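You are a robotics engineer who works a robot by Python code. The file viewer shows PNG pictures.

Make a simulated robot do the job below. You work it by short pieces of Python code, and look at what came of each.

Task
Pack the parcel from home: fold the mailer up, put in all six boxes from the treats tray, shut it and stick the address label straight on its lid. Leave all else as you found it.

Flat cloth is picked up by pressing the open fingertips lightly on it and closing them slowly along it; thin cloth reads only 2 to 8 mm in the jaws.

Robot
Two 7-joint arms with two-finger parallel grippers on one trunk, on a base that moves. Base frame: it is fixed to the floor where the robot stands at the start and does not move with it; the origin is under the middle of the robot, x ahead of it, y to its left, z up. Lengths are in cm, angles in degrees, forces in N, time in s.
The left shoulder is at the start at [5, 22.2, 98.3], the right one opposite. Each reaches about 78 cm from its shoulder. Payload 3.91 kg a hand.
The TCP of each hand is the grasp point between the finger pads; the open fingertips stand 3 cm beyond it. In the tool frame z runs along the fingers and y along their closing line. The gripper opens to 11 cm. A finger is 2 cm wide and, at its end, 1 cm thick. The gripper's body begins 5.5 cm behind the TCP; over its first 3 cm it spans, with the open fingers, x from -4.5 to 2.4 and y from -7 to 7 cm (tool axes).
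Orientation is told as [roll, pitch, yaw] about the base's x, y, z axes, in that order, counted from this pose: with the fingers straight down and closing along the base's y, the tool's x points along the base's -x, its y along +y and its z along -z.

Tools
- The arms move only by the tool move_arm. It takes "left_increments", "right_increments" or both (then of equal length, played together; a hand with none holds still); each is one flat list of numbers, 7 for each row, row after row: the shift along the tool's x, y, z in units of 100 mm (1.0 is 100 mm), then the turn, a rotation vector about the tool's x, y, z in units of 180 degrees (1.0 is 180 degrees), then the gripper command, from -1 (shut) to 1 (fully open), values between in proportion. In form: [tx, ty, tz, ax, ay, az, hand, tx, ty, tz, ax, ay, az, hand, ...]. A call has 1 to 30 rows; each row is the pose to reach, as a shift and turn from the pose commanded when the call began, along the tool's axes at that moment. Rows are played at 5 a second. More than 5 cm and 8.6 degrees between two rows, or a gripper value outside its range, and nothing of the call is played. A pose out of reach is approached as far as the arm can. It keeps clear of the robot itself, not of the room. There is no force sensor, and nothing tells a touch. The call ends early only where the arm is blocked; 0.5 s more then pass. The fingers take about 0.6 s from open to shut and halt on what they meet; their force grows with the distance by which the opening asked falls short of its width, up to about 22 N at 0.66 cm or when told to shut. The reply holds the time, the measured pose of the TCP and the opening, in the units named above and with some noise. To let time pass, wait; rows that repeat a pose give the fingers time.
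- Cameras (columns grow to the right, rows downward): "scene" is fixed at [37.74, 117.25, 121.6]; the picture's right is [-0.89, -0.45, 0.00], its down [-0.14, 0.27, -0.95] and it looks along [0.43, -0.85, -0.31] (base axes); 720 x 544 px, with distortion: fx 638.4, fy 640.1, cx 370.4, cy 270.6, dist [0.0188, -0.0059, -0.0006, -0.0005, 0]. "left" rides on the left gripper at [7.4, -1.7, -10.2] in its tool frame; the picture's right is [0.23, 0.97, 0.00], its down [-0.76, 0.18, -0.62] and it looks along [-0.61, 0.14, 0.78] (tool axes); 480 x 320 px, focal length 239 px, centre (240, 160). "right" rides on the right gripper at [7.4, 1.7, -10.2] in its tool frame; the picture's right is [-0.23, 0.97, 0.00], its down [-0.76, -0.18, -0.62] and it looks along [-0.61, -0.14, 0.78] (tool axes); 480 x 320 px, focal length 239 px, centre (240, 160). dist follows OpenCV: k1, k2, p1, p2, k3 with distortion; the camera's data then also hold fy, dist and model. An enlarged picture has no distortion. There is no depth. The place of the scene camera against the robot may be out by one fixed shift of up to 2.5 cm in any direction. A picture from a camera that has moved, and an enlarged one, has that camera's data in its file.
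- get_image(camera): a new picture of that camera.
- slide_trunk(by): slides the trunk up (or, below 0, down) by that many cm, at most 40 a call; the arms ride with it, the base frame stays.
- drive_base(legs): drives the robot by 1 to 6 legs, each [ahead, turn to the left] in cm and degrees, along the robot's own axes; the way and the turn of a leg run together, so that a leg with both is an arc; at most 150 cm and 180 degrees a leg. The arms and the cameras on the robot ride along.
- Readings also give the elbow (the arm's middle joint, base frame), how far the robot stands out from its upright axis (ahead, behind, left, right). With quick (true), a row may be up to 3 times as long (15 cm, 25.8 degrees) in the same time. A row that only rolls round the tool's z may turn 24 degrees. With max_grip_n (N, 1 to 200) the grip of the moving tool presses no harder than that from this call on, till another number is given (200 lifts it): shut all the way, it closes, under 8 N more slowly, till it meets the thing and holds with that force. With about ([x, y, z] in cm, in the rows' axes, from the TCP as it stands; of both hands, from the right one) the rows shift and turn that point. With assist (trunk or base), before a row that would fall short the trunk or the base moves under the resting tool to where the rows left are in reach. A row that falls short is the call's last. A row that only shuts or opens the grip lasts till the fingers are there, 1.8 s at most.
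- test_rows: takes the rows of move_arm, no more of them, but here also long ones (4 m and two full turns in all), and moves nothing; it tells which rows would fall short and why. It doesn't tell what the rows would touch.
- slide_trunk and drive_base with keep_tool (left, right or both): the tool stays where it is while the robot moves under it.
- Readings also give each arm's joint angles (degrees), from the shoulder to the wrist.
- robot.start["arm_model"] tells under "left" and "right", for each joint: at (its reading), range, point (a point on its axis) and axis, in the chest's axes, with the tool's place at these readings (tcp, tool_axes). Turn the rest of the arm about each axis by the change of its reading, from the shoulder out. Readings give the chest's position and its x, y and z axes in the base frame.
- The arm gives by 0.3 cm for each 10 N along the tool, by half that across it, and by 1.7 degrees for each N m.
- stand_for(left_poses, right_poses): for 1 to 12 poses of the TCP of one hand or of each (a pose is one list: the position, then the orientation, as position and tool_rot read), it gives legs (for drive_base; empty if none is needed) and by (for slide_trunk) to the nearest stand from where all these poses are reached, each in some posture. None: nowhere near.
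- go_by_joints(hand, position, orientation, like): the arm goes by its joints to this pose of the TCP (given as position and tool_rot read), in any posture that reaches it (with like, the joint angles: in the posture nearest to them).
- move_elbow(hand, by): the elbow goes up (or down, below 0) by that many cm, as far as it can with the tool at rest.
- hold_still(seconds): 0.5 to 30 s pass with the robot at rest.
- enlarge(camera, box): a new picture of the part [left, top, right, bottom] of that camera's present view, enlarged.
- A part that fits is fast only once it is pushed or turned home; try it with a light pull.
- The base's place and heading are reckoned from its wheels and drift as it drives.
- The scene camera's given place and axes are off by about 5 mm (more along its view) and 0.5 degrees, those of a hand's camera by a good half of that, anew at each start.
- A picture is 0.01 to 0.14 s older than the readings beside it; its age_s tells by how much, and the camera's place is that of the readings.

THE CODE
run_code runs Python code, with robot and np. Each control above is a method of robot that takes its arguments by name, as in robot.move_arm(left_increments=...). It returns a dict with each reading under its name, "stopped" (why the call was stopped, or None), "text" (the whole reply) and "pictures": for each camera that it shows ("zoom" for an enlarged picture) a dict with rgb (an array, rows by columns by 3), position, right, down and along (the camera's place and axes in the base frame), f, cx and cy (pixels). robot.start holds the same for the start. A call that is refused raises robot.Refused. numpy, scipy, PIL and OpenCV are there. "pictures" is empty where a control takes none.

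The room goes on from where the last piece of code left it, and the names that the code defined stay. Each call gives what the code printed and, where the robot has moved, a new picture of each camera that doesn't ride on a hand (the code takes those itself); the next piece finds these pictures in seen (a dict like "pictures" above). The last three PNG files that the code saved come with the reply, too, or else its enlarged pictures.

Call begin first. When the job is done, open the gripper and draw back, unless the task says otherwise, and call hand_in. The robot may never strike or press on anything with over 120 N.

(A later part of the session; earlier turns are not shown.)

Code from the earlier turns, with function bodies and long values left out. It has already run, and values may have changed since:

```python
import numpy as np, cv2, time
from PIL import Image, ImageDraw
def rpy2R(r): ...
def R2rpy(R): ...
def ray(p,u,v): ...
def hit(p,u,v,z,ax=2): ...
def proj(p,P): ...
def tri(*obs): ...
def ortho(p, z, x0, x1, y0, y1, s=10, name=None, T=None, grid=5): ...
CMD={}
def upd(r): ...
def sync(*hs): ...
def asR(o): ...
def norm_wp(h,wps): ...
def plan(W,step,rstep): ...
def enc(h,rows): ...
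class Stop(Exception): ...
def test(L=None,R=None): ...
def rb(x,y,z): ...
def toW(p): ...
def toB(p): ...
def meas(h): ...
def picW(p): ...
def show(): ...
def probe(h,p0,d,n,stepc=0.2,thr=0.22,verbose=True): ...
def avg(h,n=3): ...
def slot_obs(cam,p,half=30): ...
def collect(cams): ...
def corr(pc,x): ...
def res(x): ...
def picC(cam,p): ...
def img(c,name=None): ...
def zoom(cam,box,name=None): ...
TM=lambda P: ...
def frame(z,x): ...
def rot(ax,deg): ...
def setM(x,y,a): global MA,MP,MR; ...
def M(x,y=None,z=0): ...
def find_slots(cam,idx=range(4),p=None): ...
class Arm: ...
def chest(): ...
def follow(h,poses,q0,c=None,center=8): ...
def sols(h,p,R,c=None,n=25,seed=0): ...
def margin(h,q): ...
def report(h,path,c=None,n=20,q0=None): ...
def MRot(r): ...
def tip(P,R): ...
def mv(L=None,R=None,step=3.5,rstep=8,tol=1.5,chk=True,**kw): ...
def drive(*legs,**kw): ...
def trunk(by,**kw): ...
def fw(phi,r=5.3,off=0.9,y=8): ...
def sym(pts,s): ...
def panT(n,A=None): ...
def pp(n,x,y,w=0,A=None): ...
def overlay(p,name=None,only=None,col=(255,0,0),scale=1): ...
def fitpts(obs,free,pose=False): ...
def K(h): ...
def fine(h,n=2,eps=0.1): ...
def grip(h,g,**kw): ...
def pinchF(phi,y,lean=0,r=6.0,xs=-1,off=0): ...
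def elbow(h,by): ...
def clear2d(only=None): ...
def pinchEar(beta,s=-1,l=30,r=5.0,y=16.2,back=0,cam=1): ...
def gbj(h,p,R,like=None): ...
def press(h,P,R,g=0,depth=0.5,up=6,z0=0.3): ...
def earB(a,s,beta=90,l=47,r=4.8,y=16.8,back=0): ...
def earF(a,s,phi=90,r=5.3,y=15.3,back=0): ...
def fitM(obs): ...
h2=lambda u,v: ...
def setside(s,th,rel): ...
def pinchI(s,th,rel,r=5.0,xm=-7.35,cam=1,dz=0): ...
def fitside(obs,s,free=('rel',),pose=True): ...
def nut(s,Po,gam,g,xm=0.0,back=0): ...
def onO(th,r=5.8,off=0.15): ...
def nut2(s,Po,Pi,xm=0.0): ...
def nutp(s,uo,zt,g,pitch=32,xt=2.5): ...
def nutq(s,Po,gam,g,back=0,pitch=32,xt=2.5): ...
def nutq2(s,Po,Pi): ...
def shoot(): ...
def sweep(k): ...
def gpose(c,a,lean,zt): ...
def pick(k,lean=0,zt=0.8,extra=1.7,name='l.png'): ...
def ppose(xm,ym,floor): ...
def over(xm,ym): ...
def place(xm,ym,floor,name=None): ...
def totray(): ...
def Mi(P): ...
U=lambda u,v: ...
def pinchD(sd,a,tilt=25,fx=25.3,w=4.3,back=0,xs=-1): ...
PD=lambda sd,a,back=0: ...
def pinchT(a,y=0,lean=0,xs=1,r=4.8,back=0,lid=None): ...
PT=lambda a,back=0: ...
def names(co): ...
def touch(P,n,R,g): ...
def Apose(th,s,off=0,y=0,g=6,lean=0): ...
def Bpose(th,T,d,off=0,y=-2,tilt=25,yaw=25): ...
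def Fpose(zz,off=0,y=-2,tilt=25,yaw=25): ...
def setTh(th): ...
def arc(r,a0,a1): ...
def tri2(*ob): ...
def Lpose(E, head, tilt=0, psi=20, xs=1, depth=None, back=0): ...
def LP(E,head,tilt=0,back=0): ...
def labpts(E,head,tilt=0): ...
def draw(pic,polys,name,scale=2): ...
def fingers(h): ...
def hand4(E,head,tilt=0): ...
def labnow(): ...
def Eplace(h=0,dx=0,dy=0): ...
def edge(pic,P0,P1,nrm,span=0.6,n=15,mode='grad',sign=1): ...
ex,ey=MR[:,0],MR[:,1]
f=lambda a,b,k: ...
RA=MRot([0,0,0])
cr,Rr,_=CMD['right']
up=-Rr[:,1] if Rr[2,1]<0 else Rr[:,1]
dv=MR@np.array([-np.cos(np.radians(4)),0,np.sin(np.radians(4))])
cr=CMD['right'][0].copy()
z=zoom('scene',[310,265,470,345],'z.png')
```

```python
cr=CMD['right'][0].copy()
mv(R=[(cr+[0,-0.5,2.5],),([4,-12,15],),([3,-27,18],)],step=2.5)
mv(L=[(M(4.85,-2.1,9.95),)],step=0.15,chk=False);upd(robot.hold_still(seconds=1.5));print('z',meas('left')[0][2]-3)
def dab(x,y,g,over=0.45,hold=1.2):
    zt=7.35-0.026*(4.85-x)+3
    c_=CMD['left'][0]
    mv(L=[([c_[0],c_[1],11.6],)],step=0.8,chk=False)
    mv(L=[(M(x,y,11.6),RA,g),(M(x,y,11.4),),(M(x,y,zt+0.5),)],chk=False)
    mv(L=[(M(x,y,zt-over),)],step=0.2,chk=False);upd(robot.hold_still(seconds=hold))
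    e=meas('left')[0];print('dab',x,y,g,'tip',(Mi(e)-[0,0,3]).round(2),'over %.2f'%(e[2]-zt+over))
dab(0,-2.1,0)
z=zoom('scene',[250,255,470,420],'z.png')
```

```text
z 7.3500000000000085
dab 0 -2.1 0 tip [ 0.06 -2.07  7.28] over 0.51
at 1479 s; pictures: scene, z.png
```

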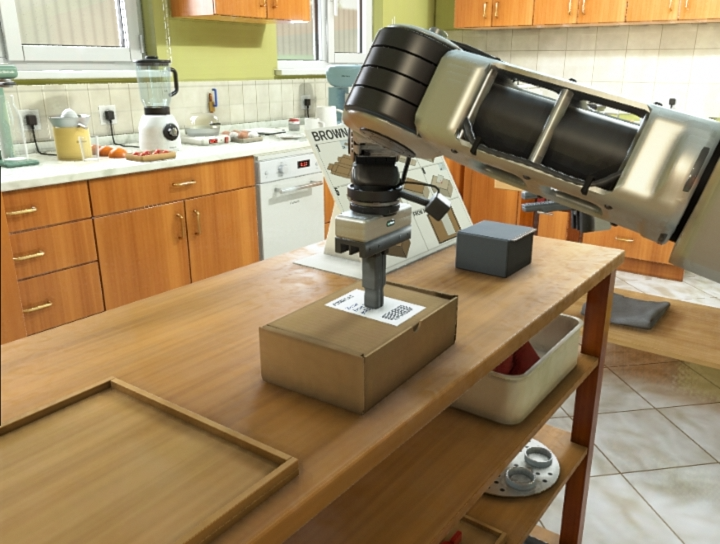

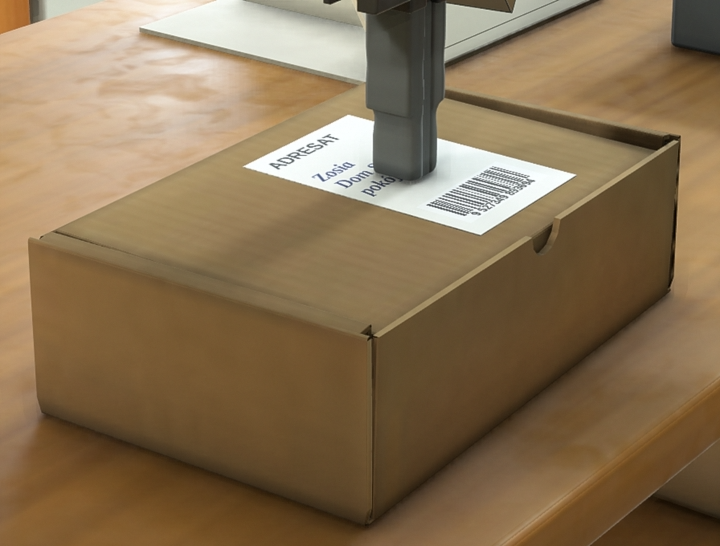

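```python
for x in (-2.3,-4.4):dab(x,-2.1,0)
for x in (-4.4,-2.2,0,2.2,4.5):dab(x,-2.1,4.8,over=0.5)
dab(2.3,-2.1,0)
c_=CMD['left'][0]
mv(L=[([c_[0],c_[1],12],)],step=0.8,chk=False)
mv(L=[(M(-2,-1,18),),(M(-4.2,-0.5,23),None,11)]);fine('left',1)
ql=img('left')
def labcheck(ql):
    zl_=lambda x:7.35-0.026*(4.85-x)
    print('slot L',edge(ql,M(-6,10.95,7.3),M(6.5,10.95,7.3),ey,mode='dark'),'| slot R',edge(ql,M(-6,-10.95,7.3),M(0,-10.95,7.3),ey,mode='dark'))
    print('lab L',edge(ql,M(-5,1.75,zl_(-5)),M(5,1.75,zl_(5)),ey,sign=-1),'| lab R',edge(ql,M(-5,-5.95,zl_(-5)),M(5,-5.95,zl_(5)),ey,sign=1))
    print('far',edge(ql,M(5.7,-5.3,zl_(5.7)),M(5.7,1.1,zl_(5.7)),ex,sign=-1),'| near',edge(ql,M(-5.7,-5.3,zl_(-5.7)),M(-5.7,1.1,zl_(-5.7)),ex,sign=1))
labcheck(ql)
ortho(ql,7.25,-10,10,-14,14,35,'o.png',T=lambda P_:P_@MR.T+M(0,0,0),grid=2)
z=zoom('scene',[250,255,470,420],'z.png')
```

```text
dab -2.3 -2.1 0 tip [-2.31 -2.15  7.17] over 0.46
dab -4.4 -2.1 0 tip [-4.3  -2.18  7.13] over 0.47
dab -4.4 -2.1 4.8 tip [-4.47 -2.07  7.18] over 0.57
dab -2.2 -2.1 4.8 tip [-2.07 -2.05  7.17] over 0.50
dab 0 -2.1 4.8 tip [ 0.05 -2.07  7.25] over 0.53
dab 2.2 -2.1 4.8 tip [ 2.34 -2.06  7.42] over 0.64
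dab 4.5 -2.1 4.8 tip [ 4.47 -2.03  7.41] over 0.57
dab 2.3 -2.1 0 tip [ 2.47 -2.2   7.36] over 0.53
slot L off -0.02 slope 0.35 deg rms 0.01 | slot R off 0.00 slope -0.71 deg rms 0.02
lab L off -0.20 slope -0.04 deg rms 0.02 | lab R off -0.20 slope -0.33 deg rms 0.02
far off -0.11 slope 0.15 deg rms 0.03 | near off -0.23 slope 0.10 deg rms 0.01
at 1518 s; pictures: scene, o.png, z.png
```

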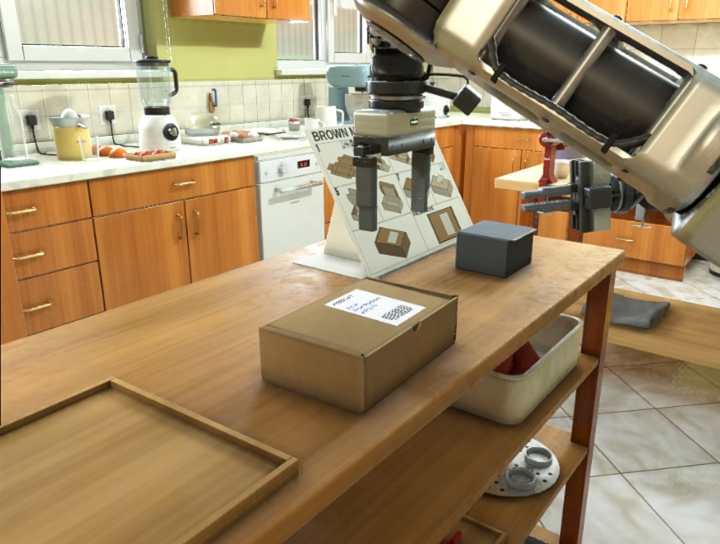

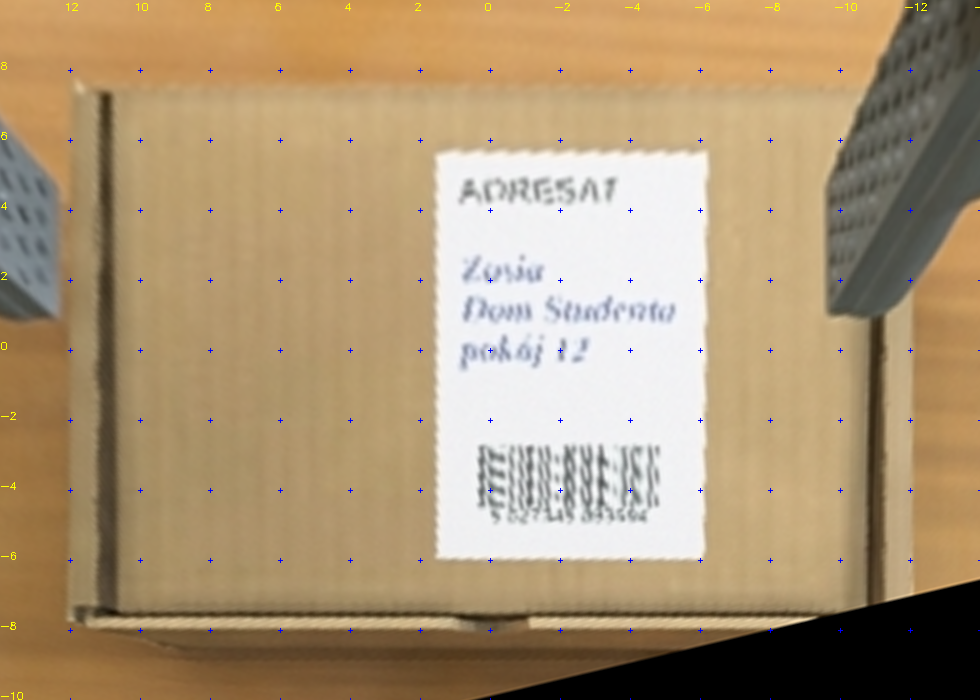

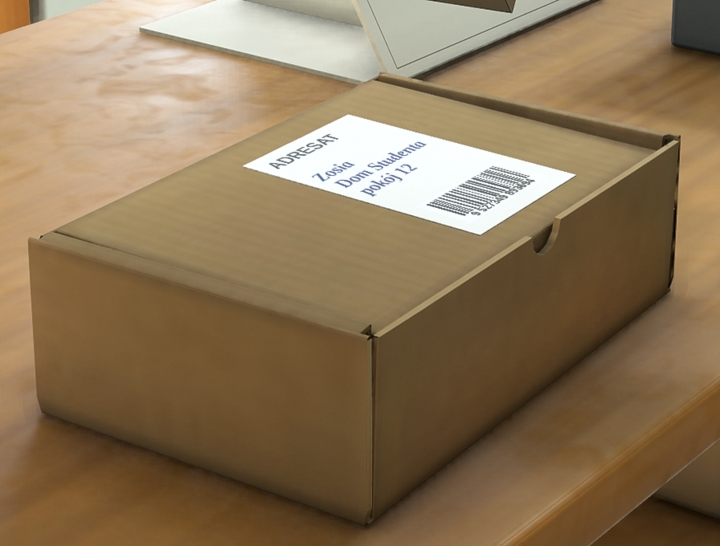

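```python
mv(L=[(M(-2,-1,18),RA,0),(M(0,-3.2,12),)])
dab(0,-3.2,0,over=0.6,hold=1.5)
c_=CMD['left'][0].copy()
mv(L=[(c_+ey*1.2,)],step=0.15,chk=False);print((Mi(meas('left')[0])-[0,0,3]).round(2))
c_=CMD['left'][0]
mv(L=[([c_[0],c_[1],12],)],step=0.8,chk=False)
mv(L=[(M(-2,-1,18),),(M(-4.2,-0.5,23),None,11)]);fine('left',1)
ql=img('left');labcheck(ql)
ortho(ql,7.25,-10,10,-14,14,35,'o.png',T=lambda P_:P_@MR.T+M(0,0,0),grid=2)
z=zoom('scene',[250,255,470,420],'z.png')
```

```text
dab 0 -3.2 0 tip [-0.   -3.17  7.3 ] over 0.68
[-0.05 -2.53  7.22]
slot L off 0.49 slope 0.48 deg rms 0.01 | slot R off 0.50 slope -0.47 deg rms 0.02
lab L off 0.40 slope -0.37 deg rms 0.06 | lab R off 0.48 slope -0.13 deg rms 0.02
far off -0.09 slope -0.06 deg rms 0.03 | near off -0.13 slope 0.13 deg rms 0.01
at 1528 s; pictures: scene, o.png, z.png
```

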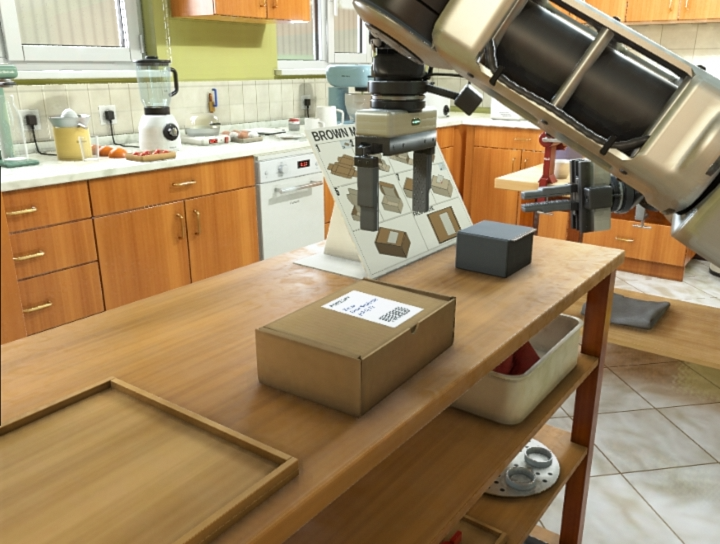

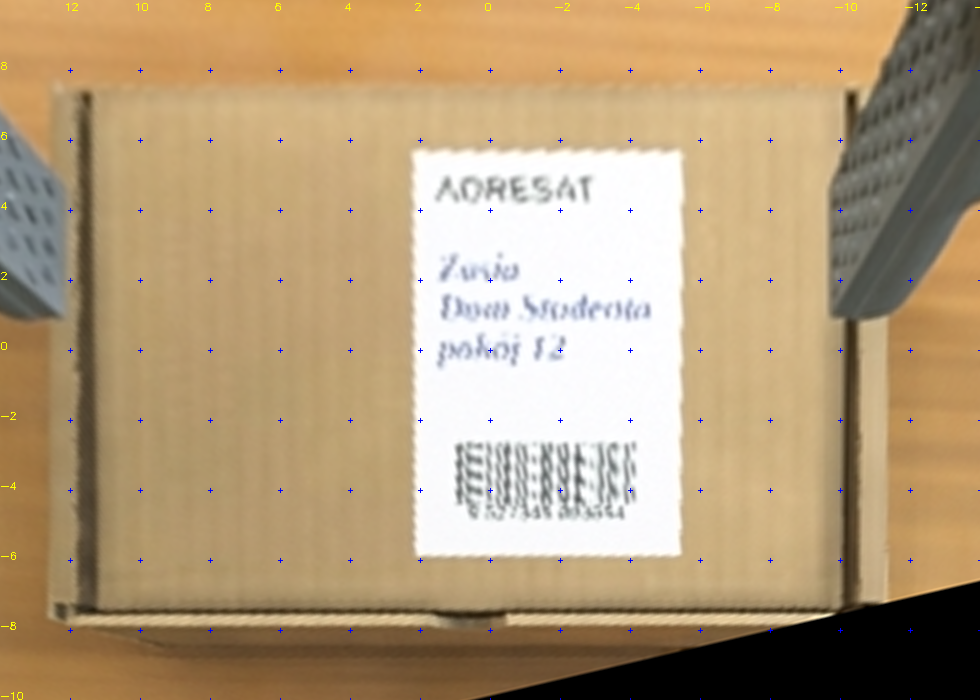

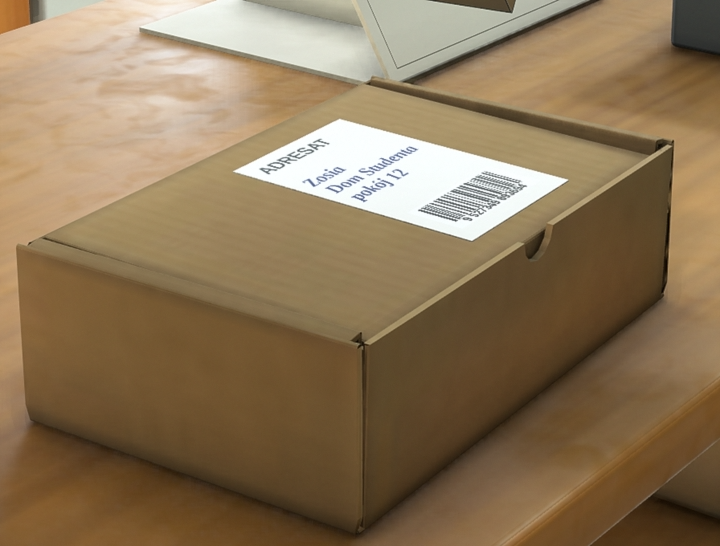

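```python
mv(L=[([2,22,32],None,11),([-6,26,36],)],R=[([0,-36,24],None,11),([-2,-42,28],)])
upd(robot.hold_still(seconds=20));show()
p=img('scene');s0=robot.start['pictures']['scene']['rgb']
Image.fromarray(np.vstack([s0,p['rgb']])).save('cmp.png')
z=zoom('scene',[245,255,470,425],'z.png')
```

```text
left pos [-5.85 25.93 35.96] rot [-0.   0.2  2. ] open 11.03 err [ 0.15 -0.07 -0.04] J [146.9, 53.2, -108.3, 104.7, -50.3, 109.1, -125.1] elb [-23.3   46.29  43.99]
right pos [ -1.97 -42.04  27.82] rot [-84.4  -4.6 129.9] open 10.98 err [ 0.03 -0.04 -0.18] J [-11.2, 51.5, 54.4, 107.0, -60.4, 72.6, 51.8] elb [-36.54 -45.12  11.51]
t 1550.7 chest [-39.39   1.36  28.59] stopped None
at 1551 s; pictures: scene, cmp.png, z.png
```

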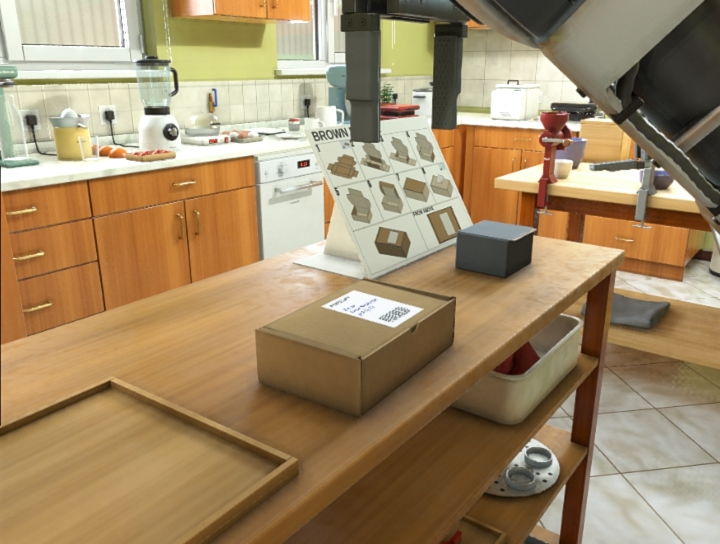

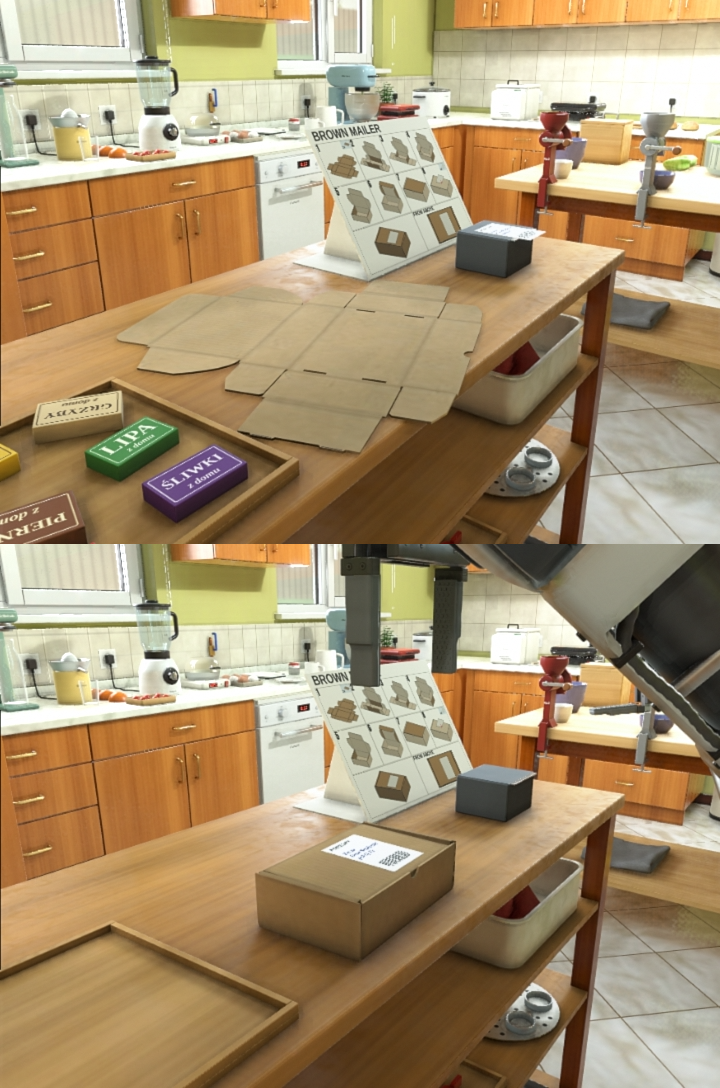

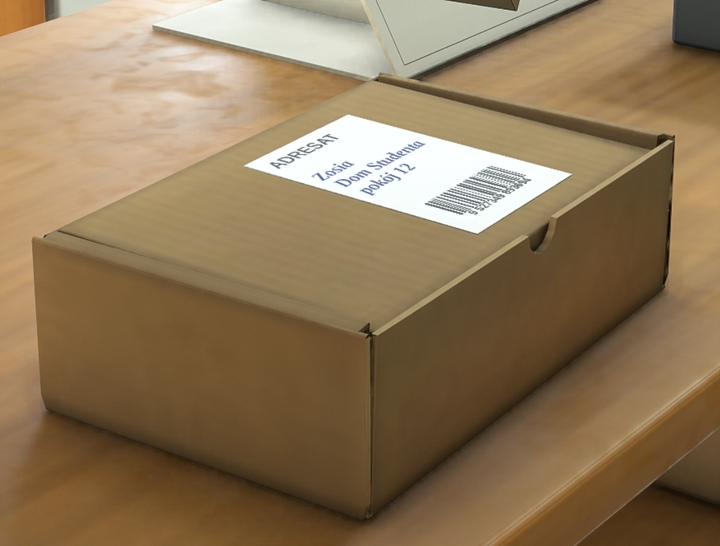

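Request:
hand_in()

```text
Handed in.
```

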